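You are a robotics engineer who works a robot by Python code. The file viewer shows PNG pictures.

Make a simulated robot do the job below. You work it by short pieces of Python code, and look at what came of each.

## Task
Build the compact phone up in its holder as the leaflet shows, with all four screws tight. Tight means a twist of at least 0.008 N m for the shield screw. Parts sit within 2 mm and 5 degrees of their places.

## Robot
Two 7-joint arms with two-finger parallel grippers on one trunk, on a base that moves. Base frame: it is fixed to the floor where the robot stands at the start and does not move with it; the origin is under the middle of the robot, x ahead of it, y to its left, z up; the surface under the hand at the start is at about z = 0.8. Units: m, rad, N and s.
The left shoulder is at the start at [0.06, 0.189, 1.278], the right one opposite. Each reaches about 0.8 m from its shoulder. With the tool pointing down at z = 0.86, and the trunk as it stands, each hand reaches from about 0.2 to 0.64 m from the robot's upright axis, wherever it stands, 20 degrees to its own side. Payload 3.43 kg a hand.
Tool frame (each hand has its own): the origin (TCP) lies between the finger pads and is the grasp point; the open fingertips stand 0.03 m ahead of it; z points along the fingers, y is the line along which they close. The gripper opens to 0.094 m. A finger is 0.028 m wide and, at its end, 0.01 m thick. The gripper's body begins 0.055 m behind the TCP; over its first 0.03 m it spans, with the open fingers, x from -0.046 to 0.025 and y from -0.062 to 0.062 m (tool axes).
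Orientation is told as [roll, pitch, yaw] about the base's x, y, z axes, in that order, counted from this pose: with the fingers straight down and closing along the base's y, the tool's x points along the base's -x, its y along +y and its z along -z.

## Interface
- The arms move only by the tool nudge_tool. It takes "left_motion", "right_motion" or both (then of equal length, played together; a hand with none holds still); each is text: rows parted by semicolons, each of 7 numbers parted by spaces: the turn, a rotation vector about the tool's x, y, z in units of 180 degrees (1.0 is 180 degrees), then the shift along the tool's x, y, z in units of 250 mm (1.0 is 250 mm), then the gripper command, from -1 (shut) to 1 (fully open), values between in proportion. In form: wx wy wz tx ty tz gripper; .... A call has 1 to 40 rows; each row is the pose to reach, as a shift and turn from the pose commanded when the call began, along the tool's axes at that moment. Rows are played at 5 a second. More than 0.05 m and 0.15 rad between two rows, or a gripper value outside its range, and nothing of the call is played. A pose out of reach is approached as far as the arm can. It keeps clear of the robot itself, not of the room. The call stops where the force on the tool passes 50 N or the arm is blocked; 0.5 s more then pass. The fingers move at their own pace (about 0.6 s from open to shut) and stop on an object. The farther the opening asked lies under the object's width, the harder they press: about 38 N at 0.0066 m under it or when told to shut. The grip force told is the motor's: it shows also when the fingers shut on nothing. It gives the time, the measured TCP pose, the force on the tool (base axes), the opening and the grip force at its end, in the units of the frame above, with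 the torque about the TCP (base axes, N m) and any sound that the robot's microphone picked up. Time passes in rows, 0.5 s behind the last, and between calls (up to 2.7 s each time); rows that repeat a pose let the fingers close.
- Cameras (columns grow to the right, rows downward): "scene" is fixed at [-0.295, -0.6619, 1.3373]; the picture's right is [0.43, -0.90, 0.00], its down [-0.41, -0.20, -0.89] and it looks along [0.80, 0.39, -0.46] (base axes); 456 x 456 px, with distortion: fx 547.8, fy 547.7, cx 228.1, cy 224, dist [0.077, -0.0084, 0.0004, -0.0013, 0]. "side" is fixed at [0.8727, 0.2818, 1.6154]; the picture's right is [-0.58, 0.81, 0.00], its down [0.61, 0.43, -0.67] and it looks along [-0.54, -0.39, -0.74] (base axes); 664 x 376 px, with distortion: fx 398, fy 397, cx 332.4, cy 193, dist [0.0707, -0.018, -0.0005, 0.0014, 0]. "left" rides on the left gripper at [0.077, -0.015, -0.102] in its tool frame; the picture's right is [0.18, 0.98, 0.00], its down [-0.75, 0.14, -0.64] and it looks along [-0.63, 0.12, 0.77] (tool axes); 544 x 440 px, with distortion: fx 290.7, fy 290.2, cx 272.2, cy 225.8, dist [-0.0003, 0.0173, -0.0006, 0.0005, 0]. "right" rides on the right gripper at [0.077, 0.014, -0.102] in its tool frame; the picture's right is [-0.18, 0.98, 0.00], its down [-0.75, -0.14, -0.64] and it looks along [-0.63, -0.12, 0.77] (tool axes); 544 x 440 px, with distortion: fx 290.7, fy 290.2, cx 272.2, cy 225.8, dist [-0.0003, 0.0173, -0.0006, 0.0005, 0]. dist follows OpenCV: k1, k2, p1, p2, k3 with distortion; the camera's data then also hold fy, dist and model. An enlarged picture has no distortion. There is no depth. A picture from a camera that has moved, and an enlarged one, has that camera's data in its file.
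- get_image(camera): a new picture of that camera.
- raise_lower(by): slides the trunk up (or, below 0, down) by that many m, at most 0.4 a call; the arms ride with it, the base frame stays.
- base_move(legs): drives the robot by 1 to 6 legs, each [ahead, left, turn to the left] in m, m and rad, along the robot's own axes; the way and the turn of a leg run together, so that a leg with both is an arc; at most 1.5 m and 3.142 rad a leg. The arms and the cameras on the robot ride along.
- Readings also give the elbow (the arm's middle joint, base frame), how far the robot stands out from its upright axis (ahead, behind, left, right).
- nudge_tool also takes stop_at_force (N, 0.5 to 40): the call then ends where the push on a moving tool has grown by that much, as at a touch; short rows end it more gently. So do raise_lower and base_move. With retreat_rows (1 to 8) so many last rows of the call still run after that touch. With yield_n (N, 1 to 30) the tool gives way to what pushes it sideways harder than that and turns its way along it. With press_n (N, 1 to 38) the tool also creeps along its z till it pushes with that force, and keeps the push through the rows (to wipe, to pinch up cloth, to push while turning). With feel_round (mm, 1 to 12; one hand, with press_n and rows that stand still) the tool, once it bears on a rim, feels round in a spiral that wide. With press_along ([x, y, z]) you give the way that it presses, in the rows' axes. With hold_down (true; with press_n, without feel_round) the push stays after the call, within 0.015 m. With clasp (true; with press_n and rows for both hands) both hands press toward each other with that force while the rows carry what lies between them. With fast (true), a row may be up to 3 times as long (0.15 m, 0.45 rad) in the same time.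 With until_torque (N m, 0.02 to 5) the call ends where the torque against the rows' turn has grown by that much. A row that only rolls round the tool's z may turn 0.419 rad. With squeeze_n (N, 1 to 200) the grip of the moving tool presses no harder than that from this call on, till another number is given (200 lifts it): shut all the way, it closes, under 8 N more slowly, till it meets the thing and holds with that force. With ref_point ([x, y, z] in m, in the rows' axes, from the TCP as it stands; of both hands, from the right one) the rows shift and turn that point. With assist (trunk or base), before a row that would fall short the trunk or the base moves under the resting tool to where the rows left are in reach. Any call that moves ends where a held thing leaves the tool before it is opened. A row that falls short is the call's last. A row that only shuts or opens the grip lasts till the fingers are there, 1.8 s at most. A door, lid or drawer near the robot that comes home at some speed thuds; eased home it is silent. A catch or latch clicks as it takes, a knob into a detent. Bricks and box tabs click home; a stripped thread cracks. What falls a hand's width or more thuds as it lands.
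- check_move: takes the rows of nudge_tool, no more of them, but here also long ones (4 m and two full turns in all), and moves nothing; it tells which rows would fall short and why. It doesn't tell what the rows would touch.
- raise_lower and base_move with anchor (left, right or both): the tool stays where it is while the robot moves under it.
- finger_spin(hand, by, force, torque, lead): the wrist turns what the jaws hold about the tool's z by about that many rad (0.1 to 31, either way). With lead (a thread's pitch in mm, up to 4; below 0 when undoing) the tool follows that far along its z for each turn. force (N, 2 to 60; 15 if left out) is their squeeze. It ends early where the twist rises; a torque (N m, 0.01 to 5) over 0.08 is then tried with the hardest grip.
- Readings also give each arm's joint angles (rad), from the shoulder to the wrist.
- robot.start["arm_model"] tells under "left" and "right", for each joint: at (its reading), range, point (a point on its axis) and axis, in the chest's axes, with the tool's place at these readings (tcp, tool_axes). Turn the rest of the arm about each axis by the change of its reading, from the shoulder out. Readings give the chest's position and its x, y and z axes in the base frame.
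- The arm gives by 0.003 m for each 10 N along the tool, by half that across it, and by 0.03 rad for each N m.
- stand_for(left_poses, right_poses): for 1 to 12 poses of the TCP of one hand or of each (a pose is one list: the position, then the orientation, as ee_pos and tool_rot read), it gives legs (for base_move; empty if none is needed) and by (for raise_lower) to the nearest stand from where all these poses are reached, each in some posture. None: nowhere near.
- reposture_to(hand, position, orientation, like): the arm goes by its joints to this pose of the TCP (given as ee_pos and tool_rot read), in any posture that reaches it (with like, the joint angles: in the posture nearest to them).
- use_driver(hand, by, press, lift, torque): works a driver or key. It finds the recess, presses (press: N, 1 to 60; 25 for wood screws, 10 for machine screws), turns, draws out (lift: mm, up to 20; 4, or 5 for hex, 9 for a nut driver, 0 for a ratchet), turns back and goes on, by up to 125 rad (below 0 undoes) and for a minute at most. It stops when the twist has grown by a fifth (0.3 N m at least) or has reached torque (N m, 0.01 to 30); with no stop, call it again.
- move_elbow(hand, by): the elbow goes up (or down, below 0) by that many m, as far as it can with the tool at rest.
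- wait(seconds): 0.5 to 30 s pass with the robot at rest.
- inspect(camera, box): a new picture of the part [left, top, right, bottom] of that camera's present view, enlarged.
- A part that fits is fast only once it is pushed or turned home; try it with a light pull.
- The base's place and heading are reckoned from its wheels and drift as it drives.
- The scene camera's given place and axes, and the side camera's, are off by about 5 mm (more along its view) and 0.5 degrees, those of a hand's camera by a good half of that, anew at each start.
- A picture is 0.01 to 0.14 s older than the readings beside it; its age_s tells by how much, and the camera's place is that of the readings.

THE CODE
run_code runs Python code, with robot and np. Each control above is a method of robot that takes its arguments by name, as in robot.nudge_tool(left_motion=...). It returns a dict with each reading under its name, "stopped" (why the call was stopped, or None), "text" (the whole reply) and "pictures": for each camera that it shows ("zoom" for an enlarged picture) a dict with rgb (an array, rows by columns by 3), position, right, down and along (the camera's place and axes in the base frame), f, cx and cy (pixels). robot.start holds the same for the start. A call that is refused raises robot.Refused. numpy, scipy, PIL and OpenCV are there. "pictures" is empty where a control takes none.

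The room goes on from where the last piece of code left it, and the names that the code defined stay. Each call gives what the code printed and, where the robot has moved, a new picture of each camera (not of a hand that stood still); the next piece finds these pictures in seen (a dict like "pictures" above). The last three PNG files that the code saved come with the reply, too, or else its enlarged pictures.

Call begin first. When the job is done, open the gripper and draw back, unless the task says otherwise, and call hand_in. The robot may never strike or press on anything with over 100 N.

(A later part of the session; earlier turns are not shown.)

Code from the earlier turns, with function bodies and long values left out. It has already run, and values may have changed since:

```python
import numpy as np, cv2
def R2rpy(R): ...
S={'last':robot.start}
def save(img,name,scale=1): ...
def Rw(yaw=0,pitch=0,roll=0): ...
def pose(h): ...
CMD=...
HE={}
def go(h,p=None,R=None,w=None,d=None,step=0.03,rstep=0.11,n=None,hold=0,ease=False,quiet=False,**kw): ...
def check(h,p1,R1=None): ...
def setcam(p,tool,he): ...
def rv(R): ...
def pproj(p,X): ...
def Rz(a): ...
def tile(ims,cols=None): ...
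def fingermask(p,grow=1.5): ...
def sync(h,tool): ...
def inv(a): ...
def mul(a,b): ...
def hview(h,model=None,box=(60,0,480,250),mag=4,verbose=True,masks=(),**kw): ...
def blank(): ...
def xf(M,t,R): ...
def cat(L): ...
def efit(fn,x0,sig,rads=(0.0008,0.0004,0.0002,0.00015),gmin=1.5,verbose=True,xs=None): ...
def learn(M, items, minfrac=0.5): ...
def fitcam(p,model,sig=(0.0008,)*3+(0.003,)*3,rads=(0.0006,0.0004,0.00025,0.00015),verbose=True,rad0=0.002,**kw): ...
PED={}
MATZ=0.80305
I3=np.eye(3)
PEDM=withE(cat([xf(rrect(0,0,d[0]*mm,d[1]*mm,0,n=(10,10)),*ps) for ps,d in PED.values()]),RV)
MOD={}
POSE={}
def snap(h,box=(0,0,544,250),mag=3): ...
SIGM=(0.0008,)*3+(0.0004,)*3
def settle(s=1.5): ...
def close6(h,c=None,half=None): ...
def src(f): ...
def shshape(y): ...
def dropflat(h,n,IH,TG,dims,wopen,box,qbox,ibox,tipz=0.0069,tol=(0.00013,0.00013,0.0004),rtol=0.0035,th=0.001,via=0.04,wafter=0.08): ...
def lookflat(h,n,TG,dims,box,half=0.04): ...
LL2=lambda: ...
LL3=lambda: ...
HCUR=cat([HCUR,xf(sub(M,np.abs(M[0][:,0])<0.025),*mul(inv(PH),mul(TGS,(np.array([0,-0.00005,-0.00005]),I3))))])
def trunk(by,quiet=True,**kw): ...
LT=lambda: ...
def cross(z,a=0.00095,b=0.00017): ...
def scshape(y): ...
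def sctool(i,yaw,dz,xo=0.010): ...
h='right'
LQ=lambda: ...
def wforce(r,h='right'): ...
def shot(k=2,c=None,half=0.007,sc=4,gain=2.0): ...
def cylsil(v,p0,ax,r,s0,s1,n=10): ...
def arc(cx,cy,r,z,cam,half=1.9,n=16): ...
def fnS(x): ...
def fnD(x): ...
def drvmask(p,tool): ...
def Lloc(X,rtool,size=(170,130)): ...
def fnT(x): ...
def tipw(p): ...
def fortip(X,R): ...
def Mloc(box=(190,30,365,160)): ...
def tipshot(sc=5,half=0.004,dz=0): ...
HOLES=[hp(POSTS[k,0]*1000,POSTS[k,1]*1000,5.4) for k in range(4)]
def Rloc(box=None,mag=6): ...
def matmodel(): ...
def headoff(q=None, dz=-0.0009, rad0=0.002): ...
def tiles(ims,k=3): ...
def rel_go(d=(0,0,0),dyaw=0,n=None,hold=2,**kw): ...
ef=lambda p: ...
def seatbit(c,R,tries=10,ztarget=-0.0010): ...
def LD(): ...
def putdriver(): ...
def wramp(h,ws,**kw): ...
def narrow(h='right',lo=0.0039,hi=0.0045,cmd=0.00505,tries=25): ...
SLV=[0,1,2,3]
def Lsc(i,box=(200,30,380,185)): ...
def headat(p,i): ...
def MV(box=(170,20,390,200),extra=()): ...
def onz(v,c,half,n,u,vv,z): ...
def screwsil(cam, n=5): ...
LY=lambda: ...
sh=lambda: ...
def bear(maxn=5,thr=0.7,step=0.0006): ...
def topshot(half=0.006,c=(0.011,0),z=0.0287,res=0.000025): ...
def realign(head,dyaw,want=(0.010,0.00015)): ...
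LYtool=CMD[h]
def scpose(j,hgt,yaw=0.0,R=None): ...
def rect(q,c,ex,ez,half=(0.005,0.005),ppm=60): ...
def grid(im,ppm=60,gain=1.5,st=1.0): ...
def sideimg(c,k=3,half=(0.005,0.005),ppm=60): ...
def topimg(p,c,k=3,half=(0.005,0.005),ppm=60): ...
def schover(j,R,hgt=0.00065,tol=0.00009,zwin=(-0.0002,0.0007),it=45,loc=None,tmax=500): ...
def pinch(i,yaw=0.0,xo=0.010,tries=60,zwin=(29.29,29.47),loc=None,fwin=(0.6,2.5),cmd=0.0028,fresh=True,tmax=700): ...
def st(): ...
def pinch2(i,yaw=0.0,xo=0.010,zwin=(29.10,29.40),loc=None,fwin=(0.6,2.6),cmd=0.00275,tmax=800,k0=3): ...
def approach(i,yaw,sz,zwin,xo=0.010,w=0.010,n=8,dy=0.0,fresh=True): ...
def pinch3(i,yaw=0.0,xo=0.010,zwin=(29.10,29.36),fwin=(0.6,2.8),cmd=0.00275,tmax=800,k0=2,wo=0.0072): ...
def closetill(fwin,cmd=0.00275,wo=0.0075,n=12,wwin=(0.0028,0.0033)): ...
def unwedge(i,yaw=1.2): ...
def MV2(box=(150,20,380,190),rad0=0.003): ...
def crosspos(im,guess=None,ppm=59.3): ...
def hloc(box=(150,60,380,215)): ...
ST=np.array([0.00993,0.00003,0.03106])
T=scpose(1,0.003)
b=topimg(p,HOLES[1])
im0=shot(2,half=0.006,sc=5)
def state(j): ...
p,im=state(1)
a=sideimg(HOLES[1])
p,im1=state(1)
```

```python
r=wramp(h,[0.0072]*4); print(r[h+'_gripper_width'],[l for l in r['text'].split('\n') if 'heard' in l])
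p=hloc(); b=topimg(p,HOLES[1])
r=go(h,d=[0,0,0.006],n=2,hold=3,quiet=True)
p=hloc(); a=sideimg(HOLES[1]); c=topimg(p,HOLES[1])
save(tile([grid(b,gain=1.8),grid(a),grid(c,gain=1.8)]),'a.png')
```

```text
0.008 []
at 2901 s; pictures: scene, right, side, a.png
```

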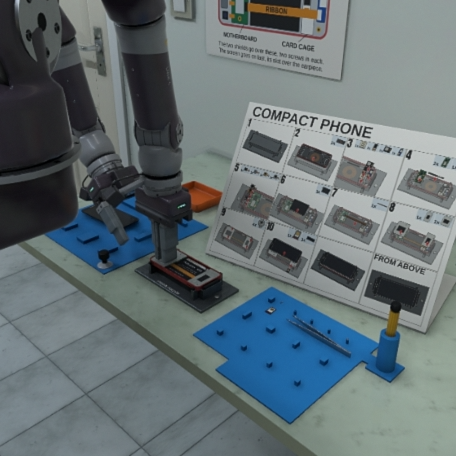

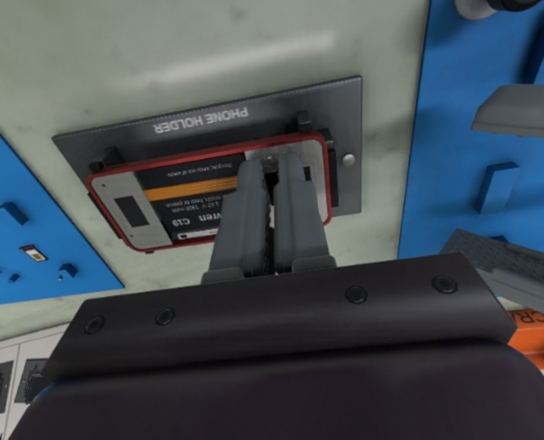

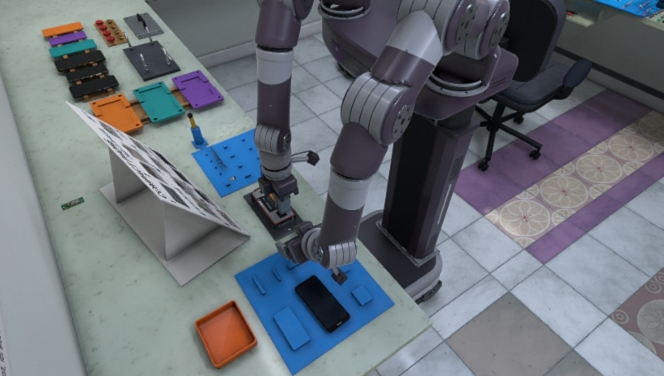

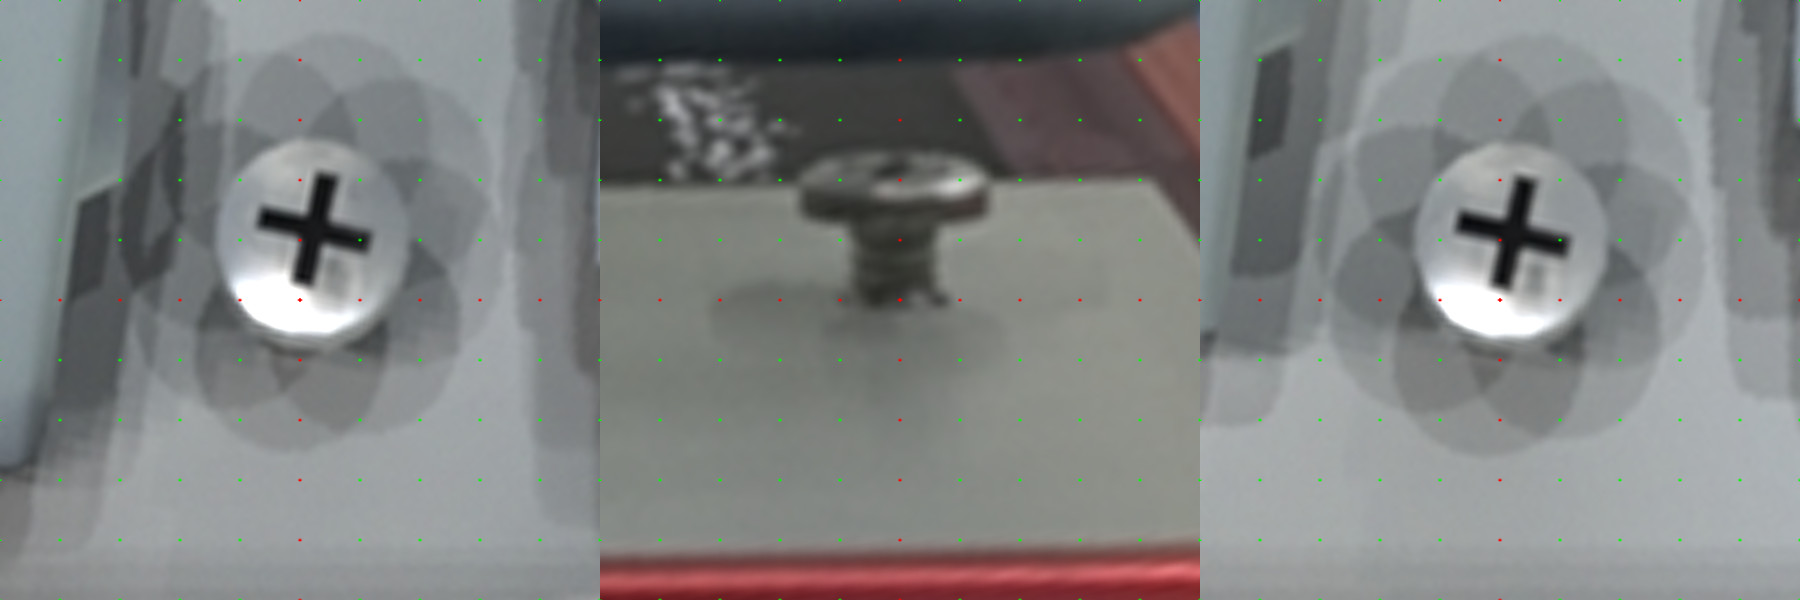

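```python
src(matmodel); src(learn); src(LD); print(SIGM)
go(h,d=[0,0,0.012],step=0.005,quiet=True,w=0.0072)
go(h,[0.045,-0.10,0.89],Rw(0),step=0.025,quiet=True)
R=Rw(1.18); c=POSE['sc3'][0]; t=c-R@[0.01,0,0.045]
go(h,[0.06,-0.25,0.89],R,step=0.025,quiet=True)
go(h,[t[0],t[1],0.875],R,step=0.015,hold=1,quiet=True,stop_at_force=6)
go(h,t,R,step=0.008,hold=4,quiet=True,stop_at_force=6)
p=snap('right',(190,20,440,200),5); p['mask']=fingermask(p,1.0)
m=cat([PEDM]+[xf(MOD['sl0'],*POSE['sl%d'%k]) for k in SLV]); p=fitcam(p,m,sig=SIGM,rad0=0.005); print(p['q_fit'])
o=np.clip(p['rgb']*1.4,0,255).astype(np.uint8).copy()
for u,v in pproj(p,m[0])[0]:
    if 0<u<o.shape[1] and 0<v<o.shape[0]: cv2.circle(o,(int(u),int(v)),1,(0,255,0),-1)
save(o,'a.png')
```

```text
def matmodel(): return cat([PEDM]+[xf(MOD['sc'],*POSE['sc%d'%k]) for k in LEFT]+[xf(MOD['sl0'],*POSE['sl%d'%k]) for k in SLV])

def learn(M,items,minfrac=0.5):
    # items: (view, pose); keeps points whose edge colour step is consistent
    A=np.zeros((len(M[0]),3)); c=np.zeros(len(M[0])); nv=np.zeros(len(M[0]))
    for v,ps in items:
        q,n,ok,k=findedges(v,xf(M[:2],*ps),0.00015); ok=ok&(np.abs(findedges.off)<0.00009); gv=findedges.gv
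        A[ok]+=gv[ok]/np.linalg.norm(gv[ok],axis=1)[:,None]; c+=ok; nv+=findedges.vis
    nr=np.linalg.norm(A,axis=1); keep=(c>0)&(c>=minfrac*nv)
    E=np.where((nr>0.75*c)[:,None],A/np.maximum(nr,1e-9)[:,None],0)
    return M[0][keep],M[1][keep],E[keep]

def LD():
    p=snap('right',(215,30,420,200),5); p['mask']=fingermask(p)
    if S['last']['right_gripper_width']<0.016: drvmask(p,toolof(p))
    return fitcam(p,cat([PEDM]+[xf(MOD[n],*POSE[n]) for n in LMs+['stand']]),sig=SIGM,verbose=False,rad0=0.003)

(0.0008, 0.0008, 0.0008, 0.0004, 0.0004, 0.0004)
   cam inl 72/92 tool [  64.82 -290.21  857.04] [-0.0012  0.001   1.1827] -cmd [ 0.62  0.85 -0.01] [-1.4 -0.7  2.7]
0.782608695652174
at 2911 s; pictures: scene, right, side, a.png
```

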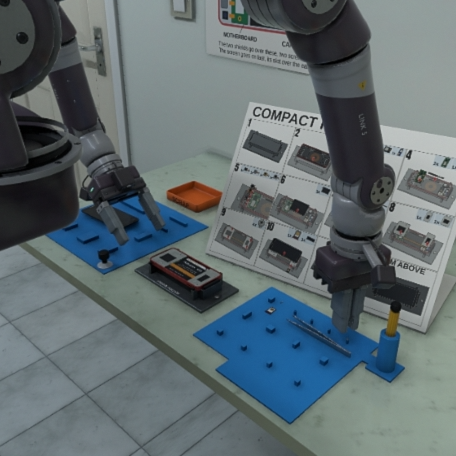

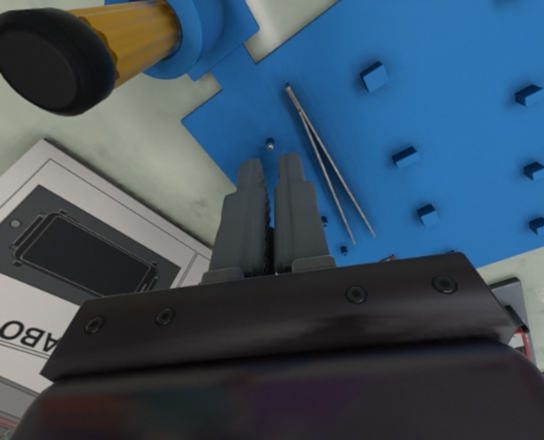

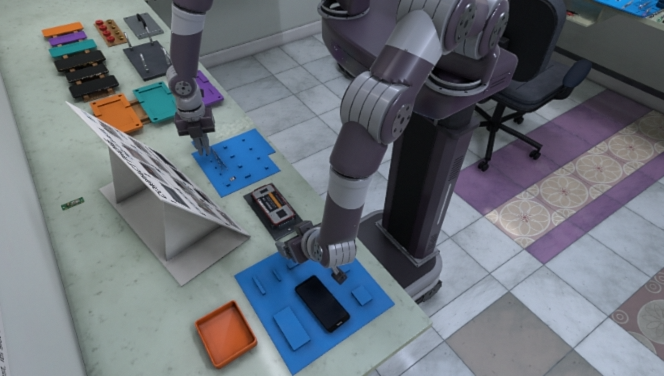

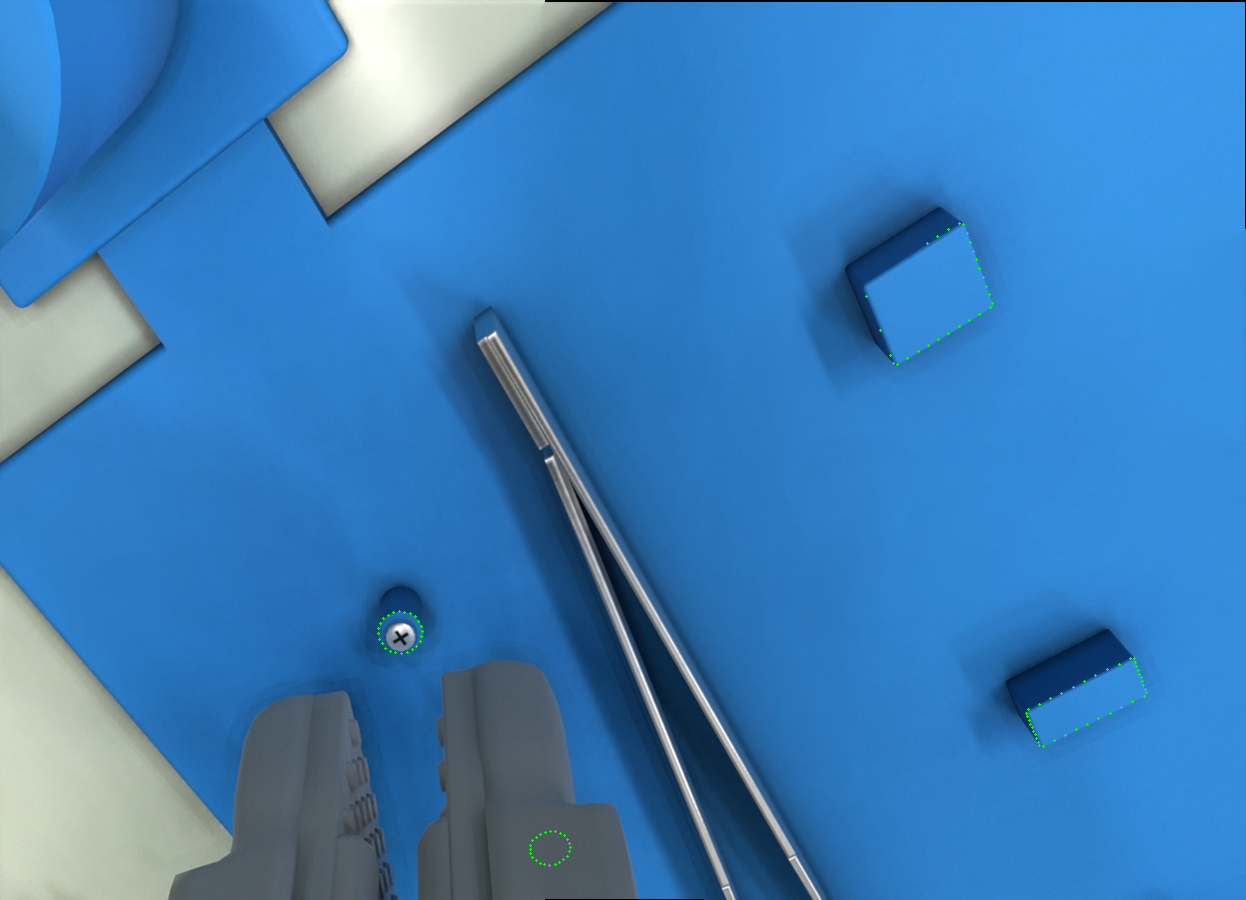

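```python
_Lsc=Lsc
def Lsc(i,box=None):
    if i!=3: return _Lsc(i)
    p=snap('right',(245,55,445,200),5.4); p['mask']=fingermask(p,1.0)
    return fitcam(p,cat([PEDM]+[xf(MOD['sl0'],*POSE['sl%d'%k]) for k in SLV]),sig=SIGM,verbose=False,rad0=0.002)
sync(h,p['tool']); c=POSE['sc3']
go(h,c[0]-R@[0.01,0.00015,0.034],R,step=0.004,hold=4,quiet=True,stop_at_force=6)
p=Lsc(3); print(p['q_fit'],efit.n,np.round(efit.sd*1000,2),np.round(mul(inv(p['tool']),c)[0]*1000,2)); sync(h,p['tool'])
narrow(lo=0.0040,hi=0.0044,cmd=0.0045)
for z in (0.031,0.0296,0.0288,0.0284):
    r=go(h,c[0]-R@[0.01,0.00015,z],R,n=2,hold=4,quiet=True); r=settle(0.8); p=Lsc(3); print(p['q_fit'],np.round(mul(inv(p['tool']),c)[0]*1000,2),np.round(wforce(r),1))
    if wforce(r)[2]>1.2: break
save(shot(1,half=0.006),'a.png')
```

```text
0.7471264367816092 87 [0.02 0.02 0.03 0.33 0.36 0.2 ] [ 9.82 -0.08 33.57]
   narrow [4.1]
0.7222222222222222 [ 9.51  0.74 31.32] [ 0.1 -0.   0.1]
0.7183098591549296 [ 9.86  0.33 30.27] [-0.  -0.1  0.1]
0.7323943661971831 [ 9.58 -0.05 29.29] [-0.   0.2 -0.1]
0.7142857142857143 [ 9.58 -0.06 29.3 ] [-0.1 -0.1  0.1]
at 2922 s; pictures: scene, right, side, a.png
```

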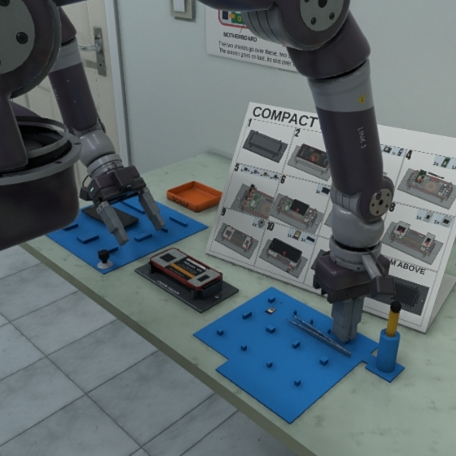

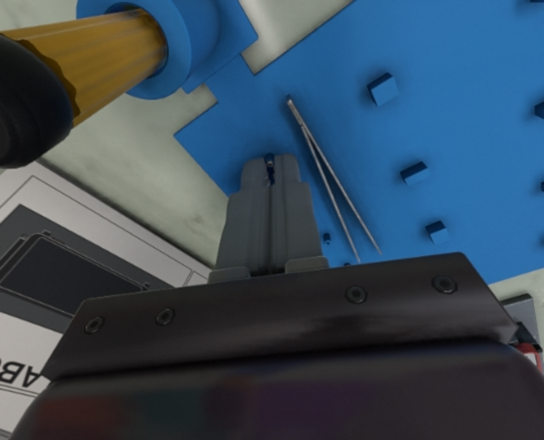

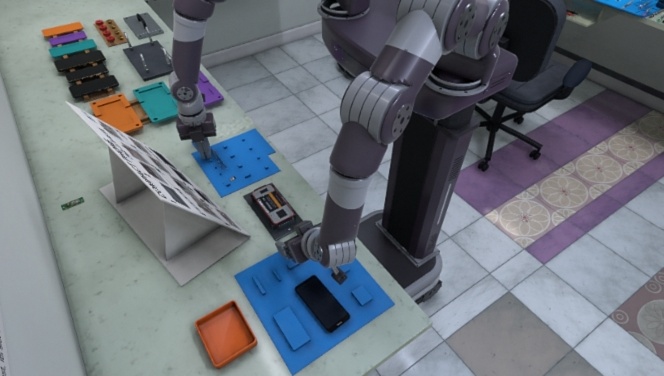

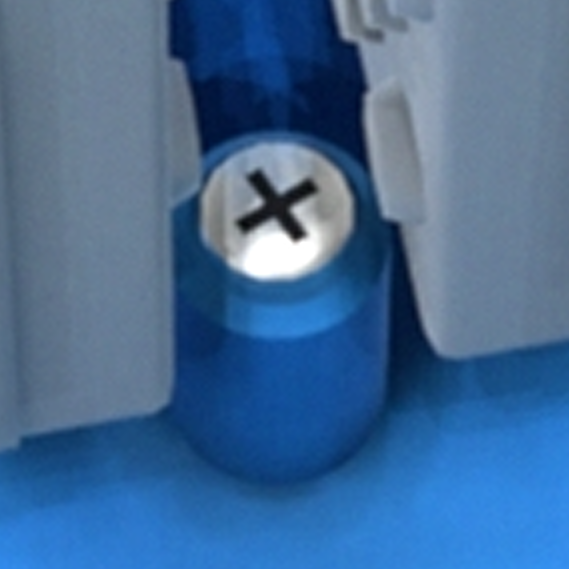

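```python
for z in (0.028,0.0276):
    r=go(h,c[0]-R@[0.01,0.00015,z],R,n=2,hold=4,quiet=True); r=settle(0.8); p=Lsc(3); print(p['q_fit'],np.round(mul(inv(p['tool']),c)[0]*1000,2),np.round(wforce(r),1),r[h+'_gripper_width'])
    if wforce(r)[2]>1.0: break
save(shot(1,half=0.006),'a.png')
```

```text
0.6714285714285714 [ 9.5   0.28 29.25] [-1.7 -0.2  3. ] 0.0038
at 2924 s; pictures: scene, side, a.png
```

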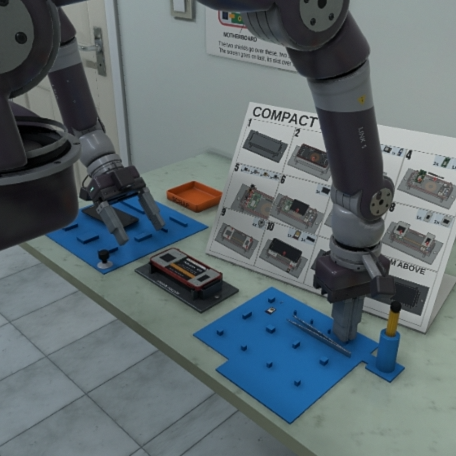

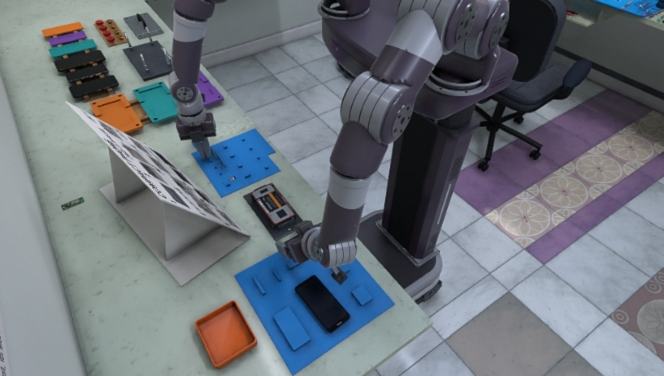

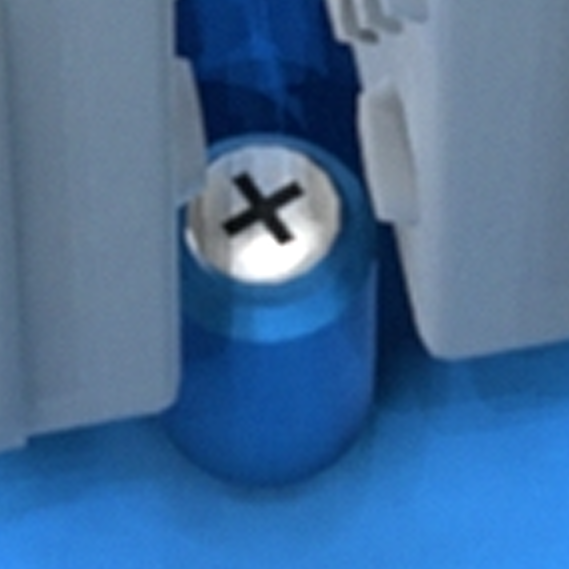

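```python
go(h,c[0]-R@[0.01,0.00015,0.033],R,n=2,hold=3,quiet=True); wramp(h,[0.012]*3); wramp(h,[0.0072]*4); p=Lsc(3); sync(h,(p['tool'][0],R))
res=pinch3(3,yaw=1.18,zwin=(29.15,29.40),fwin=(0.6,3.2),tmax=700); print(res[1:] if res else None)
```

```text
29.41 28.54 29.68 29.67 29.71 29.71 28.74 29.79 28.75 28.97 29.05 29.31 
     closed 0.0028 3.2 [10.67 -0.15 29.4 ] [ 0.1 -0.6  2. ] head [-0.35  0.06 -0.  ]
28.75 28.82 29.00 29.18 
     closed 0.0033 0.1 [ 9.98  0.43 29.32] [-0.3  0.2  0.4] head [ 0.26 -0.08  0.  ]

     closed 0.0028 2.6 [10.02  0.52 29.42] [-0.3  0.2  0. ] head [0.49 0.05 0.  ]

     closed 0.0044 9.7 [10.28  0.19 28.37] [-1.6  1.3 -0.1] head [ 0.1  -0.27  0.  ]
29.23 
     closed 0.0035 0.0 [10.05 -0.18 28.94] [ 0.1  0.  -0.3] head [-0.32  0.21  0.  ]

     closed 0.0026 1.6 [10.07 -0.75 29.15] [-0.2  0.3  0. ] head [ 0.28 -0.    0.  ]

     closed 0.0034 1.1 [10.79 -1.09 28.93] [-2.4  1.   0.1] head [-1.18  0.41 -0.  ]

     closed 0.0029 2.8 [10.19  0.23 29.1 ] [ 0.2 -0.1 -0.4] head [0.44 0.56 0.  ]
(array([10.1853,  0.231 , 29.0986]),)
at 2984 s; pictures: scene, side, a.png
```

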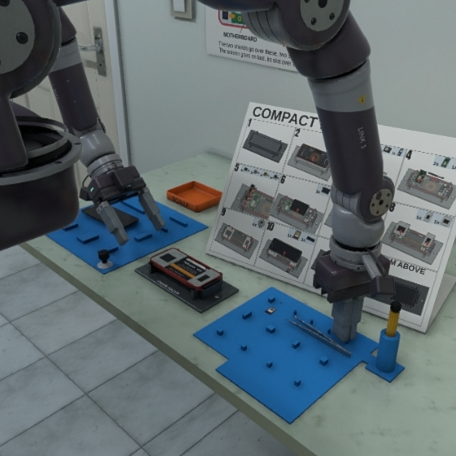

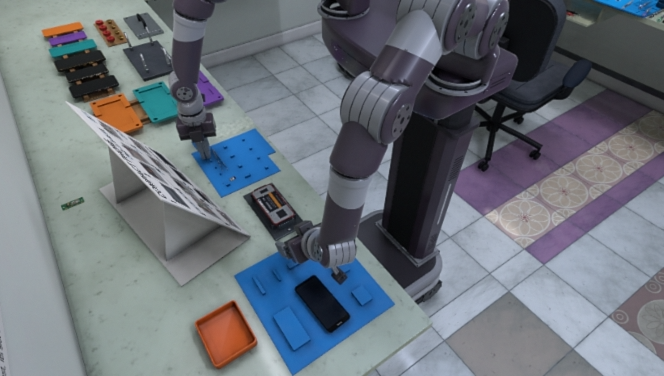

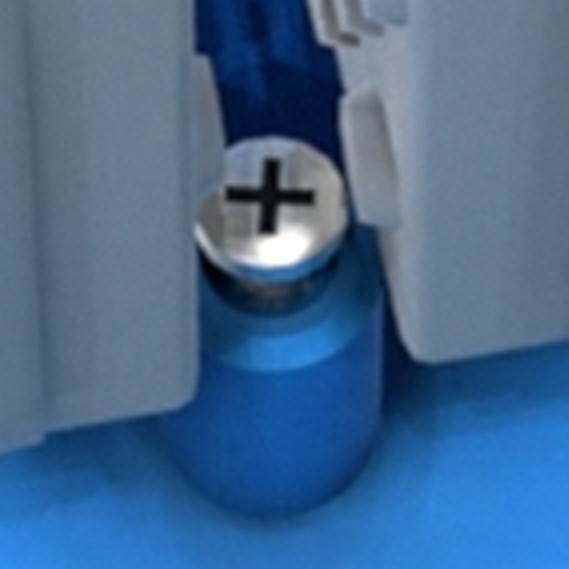

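```python
r=go(h,d=[0,0,0.02],n=1,hold=3,quiet=True)
print(r[h+'_gripper_width'],r[h+'_gripper_force'])
save(shot(3,half=0.009,sc=4,c=np.array([0.013,0,0.031])),'a.png')
```

```text
0.0029 3.1
at 2985 s; pictures: scene, right, side, a.png
```

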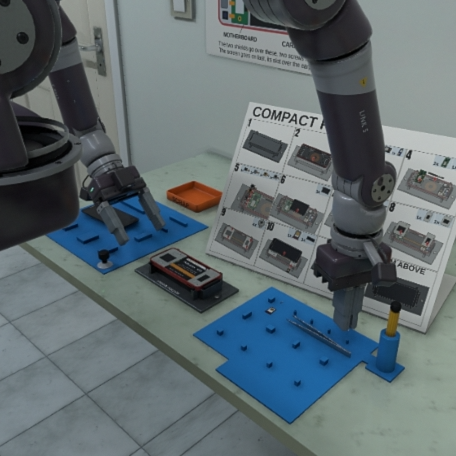

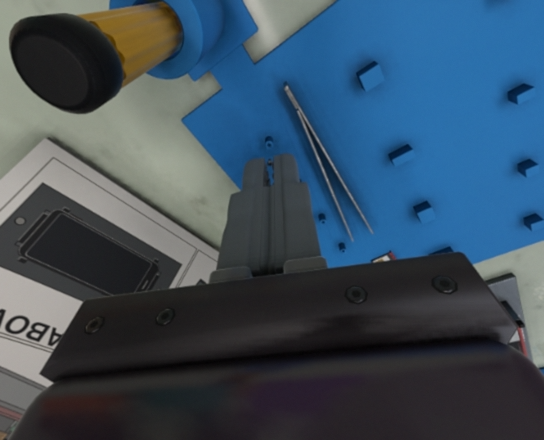

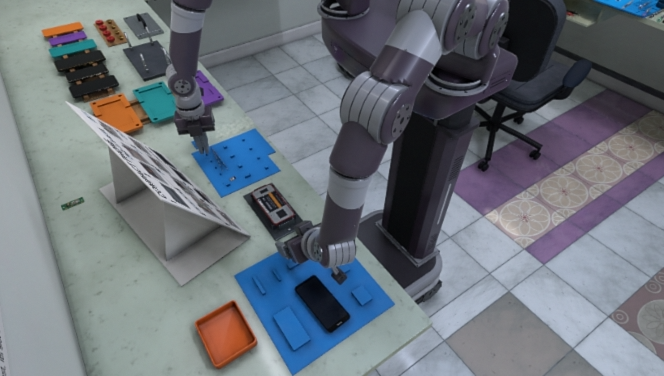

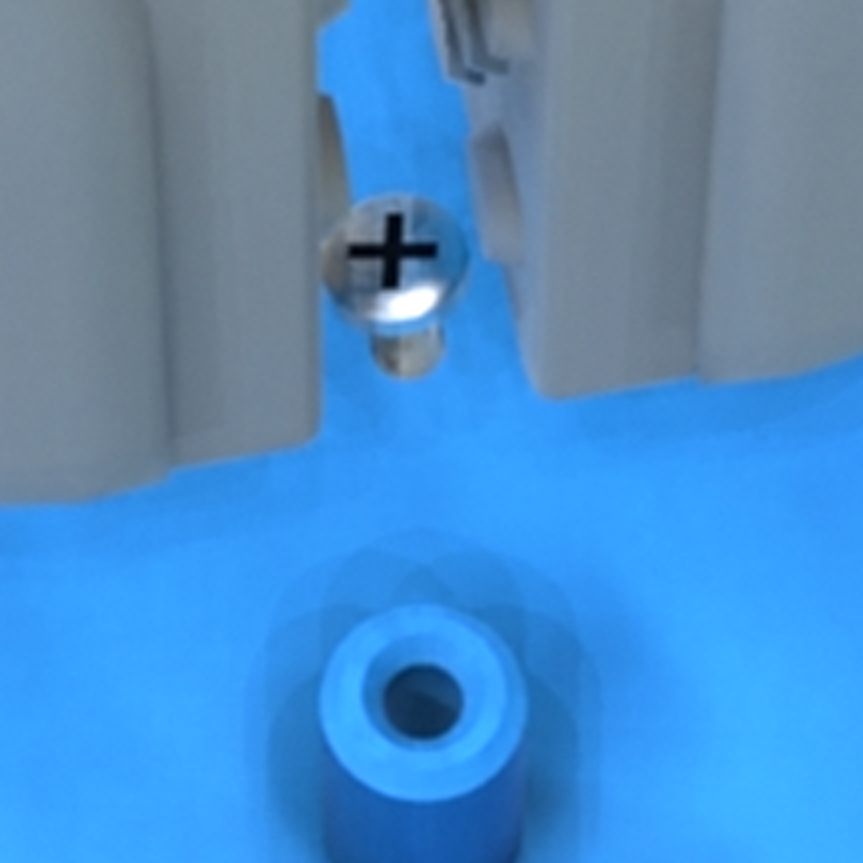

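```python
LEFT=[]
go(h,d=[0,0,0.012],step=0.004,ease=True,quiet=True)
go(h,[0.06,-0.23,0.876],Rw(1.18),step=0.012,ease=True,quiet=True)
go(h,[0.03,-0.13,0.876],Rw(0),step=0.012,rstep=0.06,ease=True,quiet=True)
ST=np.array([0.0103,0.0,0.0328]); T=scpose(3,0.010)
go(h,[T[0][0],-0.10,T[0][2]],T[1],step=0.008,ease=True,quiet=True)
go(h,*T,step=0.006,ease=True,hold=4,quiet=True)
def hloc(box=(170,60,400,215)): return hview(h,HCUR,box=box,mag=5,rad0=0.0015,verbose=False)
p=hview(h,HCUR,box=(170,60,400,215),mag=5,rad0=0.005); assert p['q_fit']>0.5; sync(h,p['tool'])
T=scpose(3,0.0024); go(h,*T,step=0.002,hold=4,quiet=True)
p=hloc(); print(p['q_fit'],np.round((mul(p['tool'],(ST,I3))[0]-HOLES[3])*1000,2),S['last'][h+'_gripper_force'])
LTOOL=(CMD['left'][0].copy(),pose('left')[1]); LOFF=np.zeros(3)
a=sideimg(HOLES[3],half=(0.006,0.006),k=5); b=topimg(p,HOLES[3],half=(0.006,0.006)); print(sideimg.ex,sideimg.el)
save(tile([grid(a),grid(b,gain=2.0)]),'a.png')
```

```text
cam inl 285/368 tool [ -9.91 -57.49 874.73] [ 0.0005 -0.003   0.0004] -cmd [0.74 0.66 0.38] [ 0.5 -3.   0.4]
0.8209459459459459 [ 0.08 -0.39  2.55] 2.8
[-0.9971  0.0756  0.    ] 0.12188107011214212
at 2999 s; pictures: scene, right, side, a.png
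```

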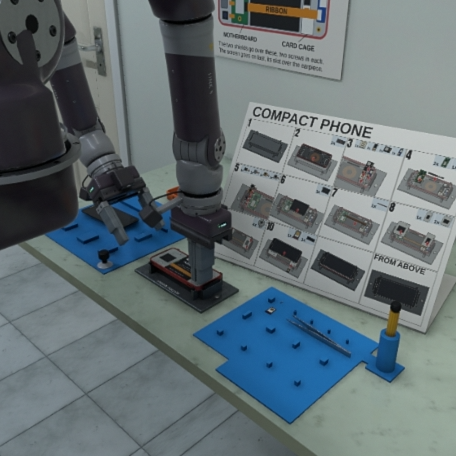

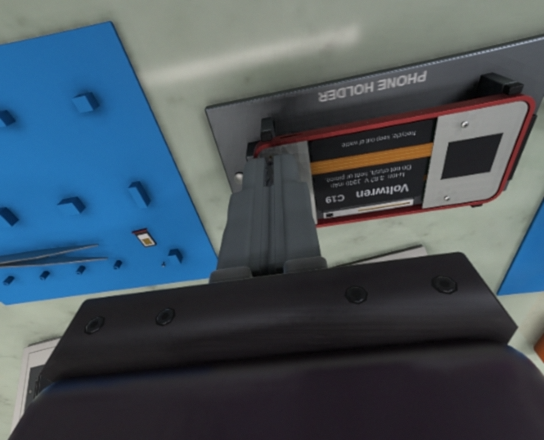

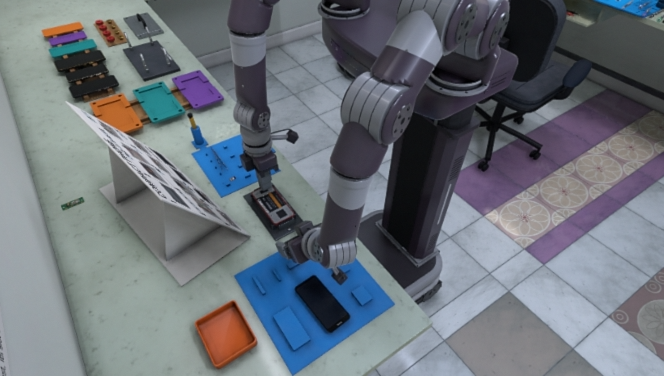

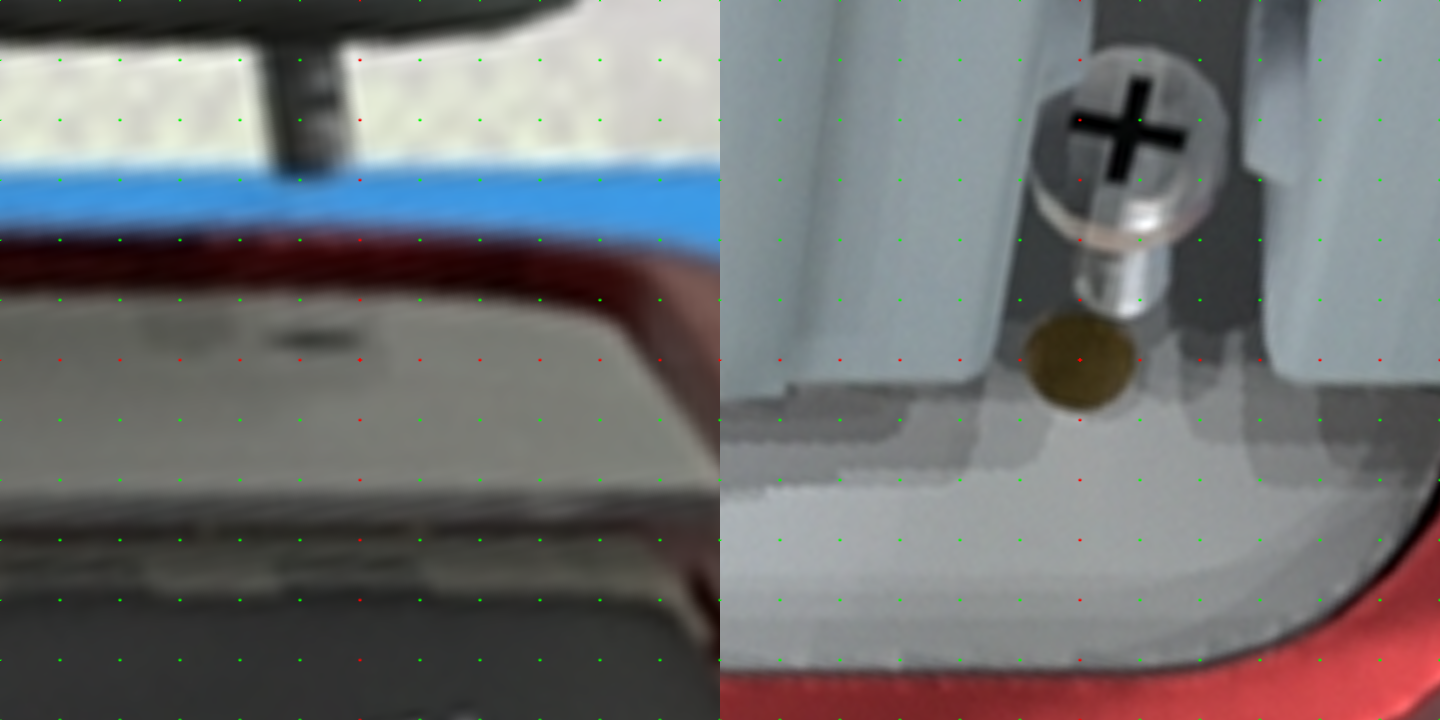

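```python
ST=np.array([0.01035,0.0,0.03262]); LOFF=sideimg.ex*(-46/60000)+np.array([0,0,20/60000])
sync(h,(p['tool'][0],CMD[h][1]))
p=schover(3,Rw(0),hgt=0.0011,tol=0.00013,zwin=(0.0001,0.0014),loc=hloc); im0=shot(2,half=0.006,sc=5); print(crosspos(im0,(354,300)))
e=mul(p['tool'],(ST,I3))[0]-HOLES[3]
r=go(h,d=[0,0,-e[2]-0.0008],n=2,hold=3,quiet=True)
p,im=state(3)
a=sideimg(HOLES[3]); save(tile([grid(a),im0[55:655,55:655],im[55:655,55:655]]),'a.png')
```

```text
[[-0.33, 0.02, 0.64], [-0.08, 0.29, 1.19], [0.34, 0.06, 1.14], [-0.1, 0.59, 1.59], [0.18, -0.11, 0.97], [-0.49, 0.79, 0.97], [0.05, 0.53, 1.48], [0.06, -0.21, 1.62], [0.48, -0.42, 1.14], [0.08, 0.08, 1.05], ['again', 0.08, 0.08, 1.06]]
(0.787094235420227, array([334, 265]), 0)
[ 0.52 -0.11 -0.49] [ 0.4  0.  -0. ] 0.0029 2.8 (0.8291584849357605, array([343, 300]), 0)
at 3023 s; pictures: scene, right, side, a.png
```

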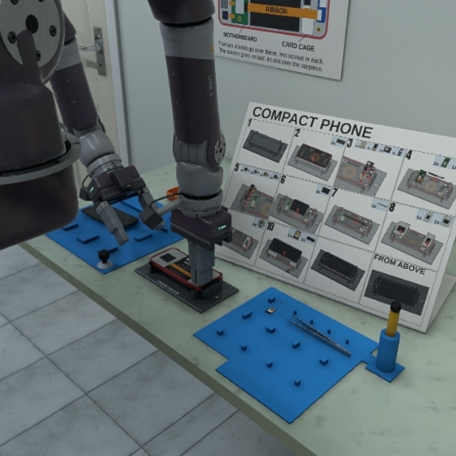

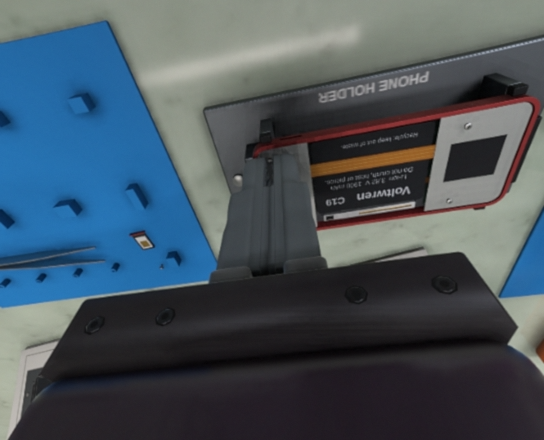

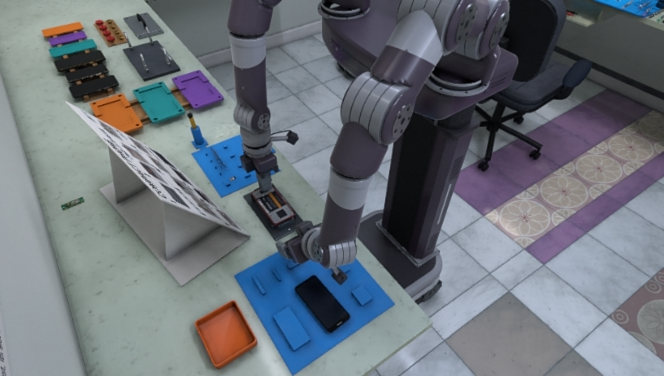

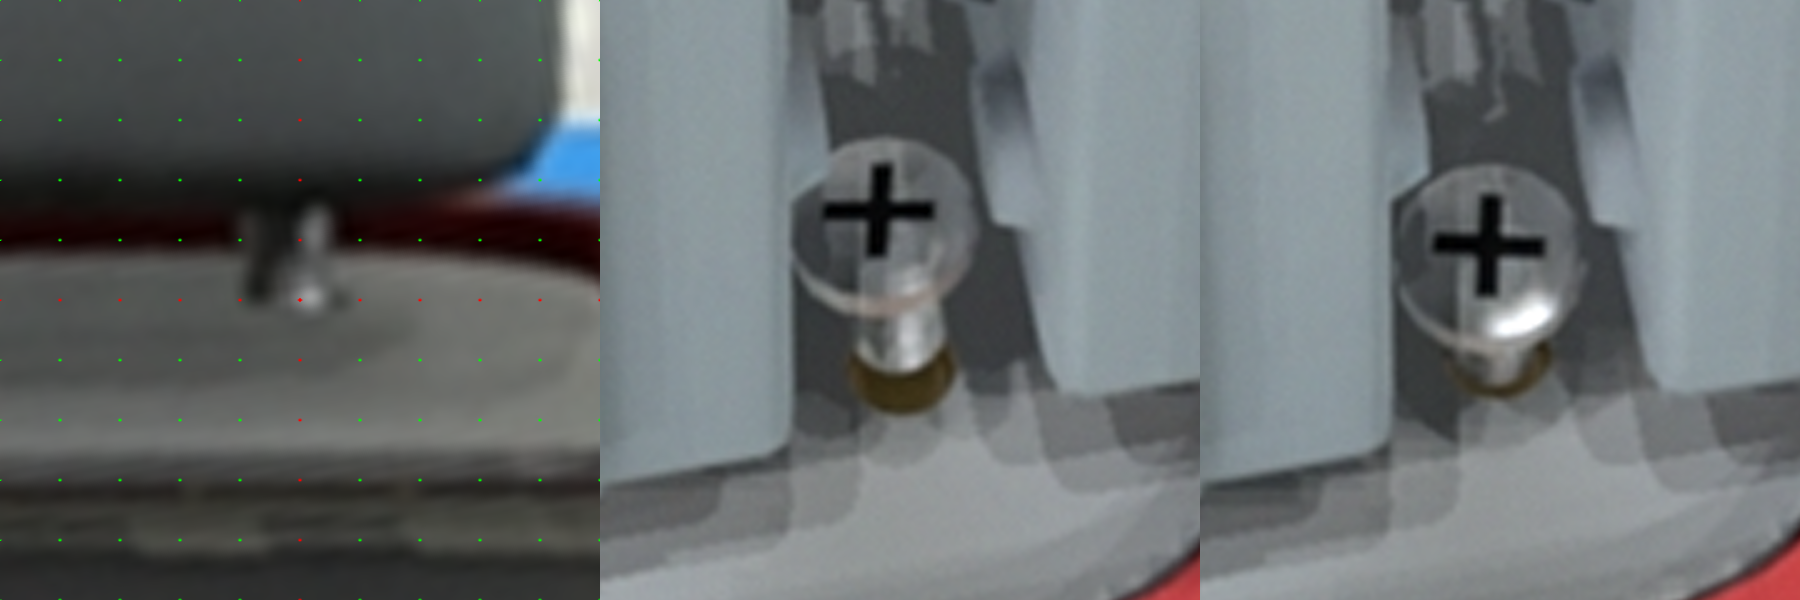

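```python
r=wramp(h,[0.0075]*4); print(r[h+'_gripper_width'],[l for l in r['text'].split('\n') if 'heard' in l])
r=go(h,d=[0,0,0.006],n=2,hold=3,quiet=True)
p=hloc(); a=sideimg(HOLES[3]); c=topimg(p,HOLES[3])
save(tile([grid(a),grid(c,gain=1.8)]),'a.png')
```

```text
0.0082 []
at 3025 s; pictures: scene, right, side, a.png
```

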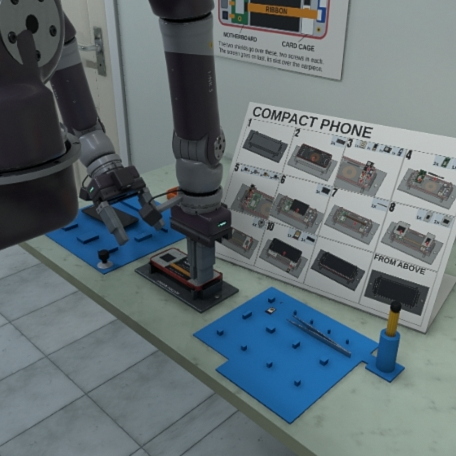

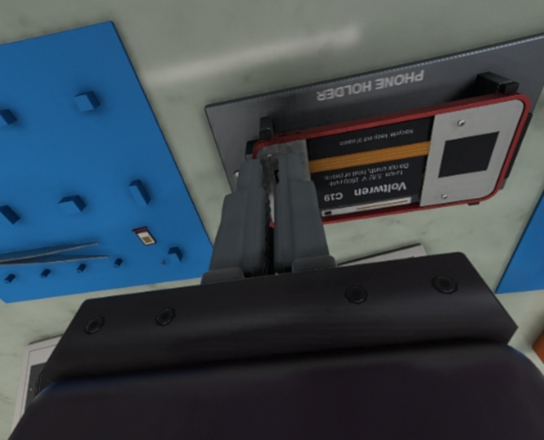

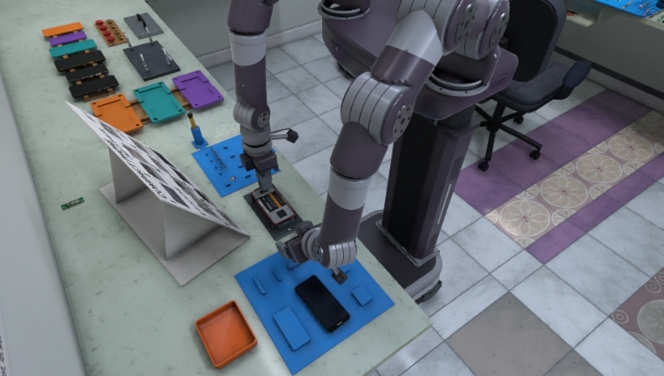

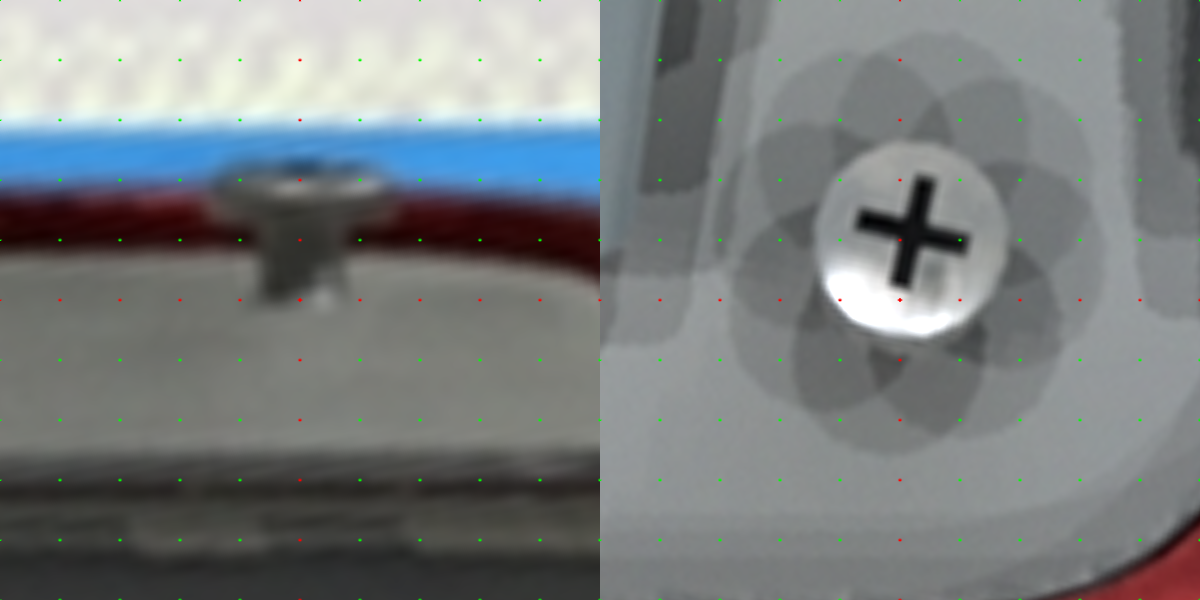

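```python
go(h,d=[0,0,0.012],step=0.005,quiet=True,w=0.0075)
print(LYtool[0],R2rpy(LYtool[1]))
Rl=Rw(-0.54); c0=np.array([0.0695,-0.1675,MATZ+0.0015])
go(h,[0.05,-0.13,0.88],Rw(-0.2),step=0.02,quiet=True)
go(h,c0-Rl@[0.022,0,0.045],Rl,step=0.012,hold=4,quiet=True)
p=MV2(box=(130,20,400,200),rad0=0.005); print(p['q_fit'],efit.n,np.round((p['tool'][0]-CMD[h][0])*1000,2)); sync(h,p['tool'])
def topw(p,c,k=2,half=(0.005,0.005),ppm=60,yaw=0.0):
    ims=[]; ct=mul(inv(p['tool']),(np.array(c),I3))[0]; ex=Rz(yaw)@[0,-1.0,0]; ez=Rz(yaw)@[1.0,0,0]
    for i in range(k):
        q=setcam(close6('right',ct),p['tool'],HE['right']); ims.append(rect(q,c,ex,ez,half,ppm))
    return np.mean(ims,0)
save(grid(topw(p,c0,half=(0.007,0.007)),gain=1.7),'a.png')
```

```text
[ 0.0782 -0.1726  0.8324] [ 0.    0.   -0.54]
0.6986301369863014 73 [-1.51 -0.47 -0.95]
at 3030 s; pictures: scene, right, side, a.png
```

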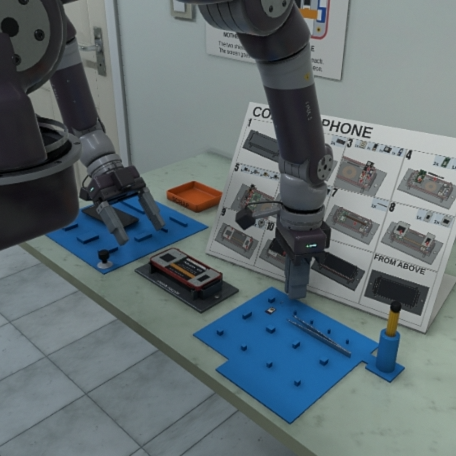

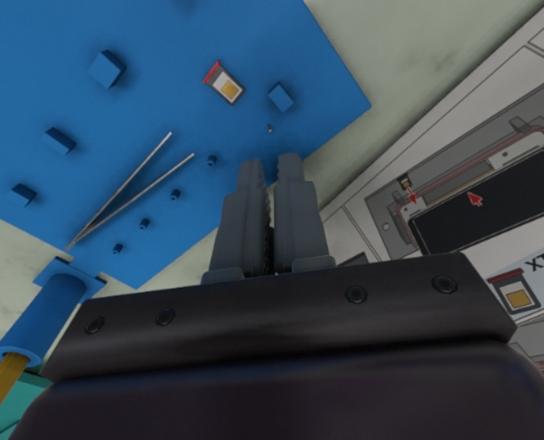

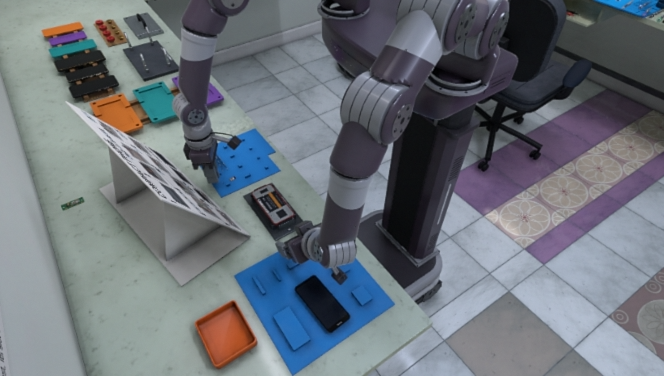

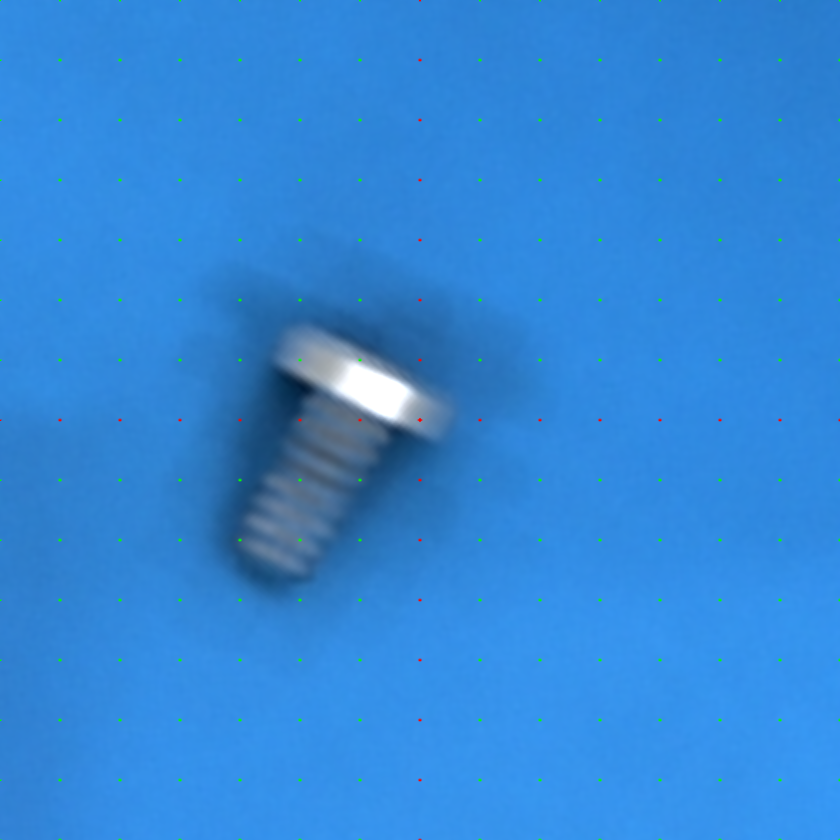

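```python
print({k:np.round(np.array(v[0])*1000,1) if not np.isscalar(v[0]) else np.round(np.array(v)*1000,1) for k,v in (PED.items() if isinstance(PED,dict) else enumerate(PED))})
for yw in (-1.57,-1.9,-2.3): print(yw,check(h,np.array([0.02,-0.19,0.86]),Rw(yw))[:200])
for yw in (0,0.8,1.2,1.57): print('pitched',yw,check(h,np.array([0.02,-0.20,0.85]),Rw(yw,-0.82))[:200])
print(S['last']['right_joint angles'],[j['range'] for j in robot.start['arm_model']['right']['joints']] if 'joints' in robot.start['arm_model']['right'] else robot.start['arm_model']['right'])
blank()
```

```text
Traceback (most recent call last):
  File "code252", line 1, in <module>
    print({k:np.round(np.array(v[0])*1000,1) if not np.isscalar(v[0]) else np.round(np.array(v)*1000,1) for k,v in (PED.items() if isinstance(PED,dict) else enumerate(PED))})
                      ~~~~~~~~^^^^^^
ValueError: setting an array element with a sequence. The requested array has an inhomogeneous shape after 2 dimensions. The detected shape was (2, 3) + inhomogeneous part.
at 3030 s; pictures: none, as the robot has not moved
```

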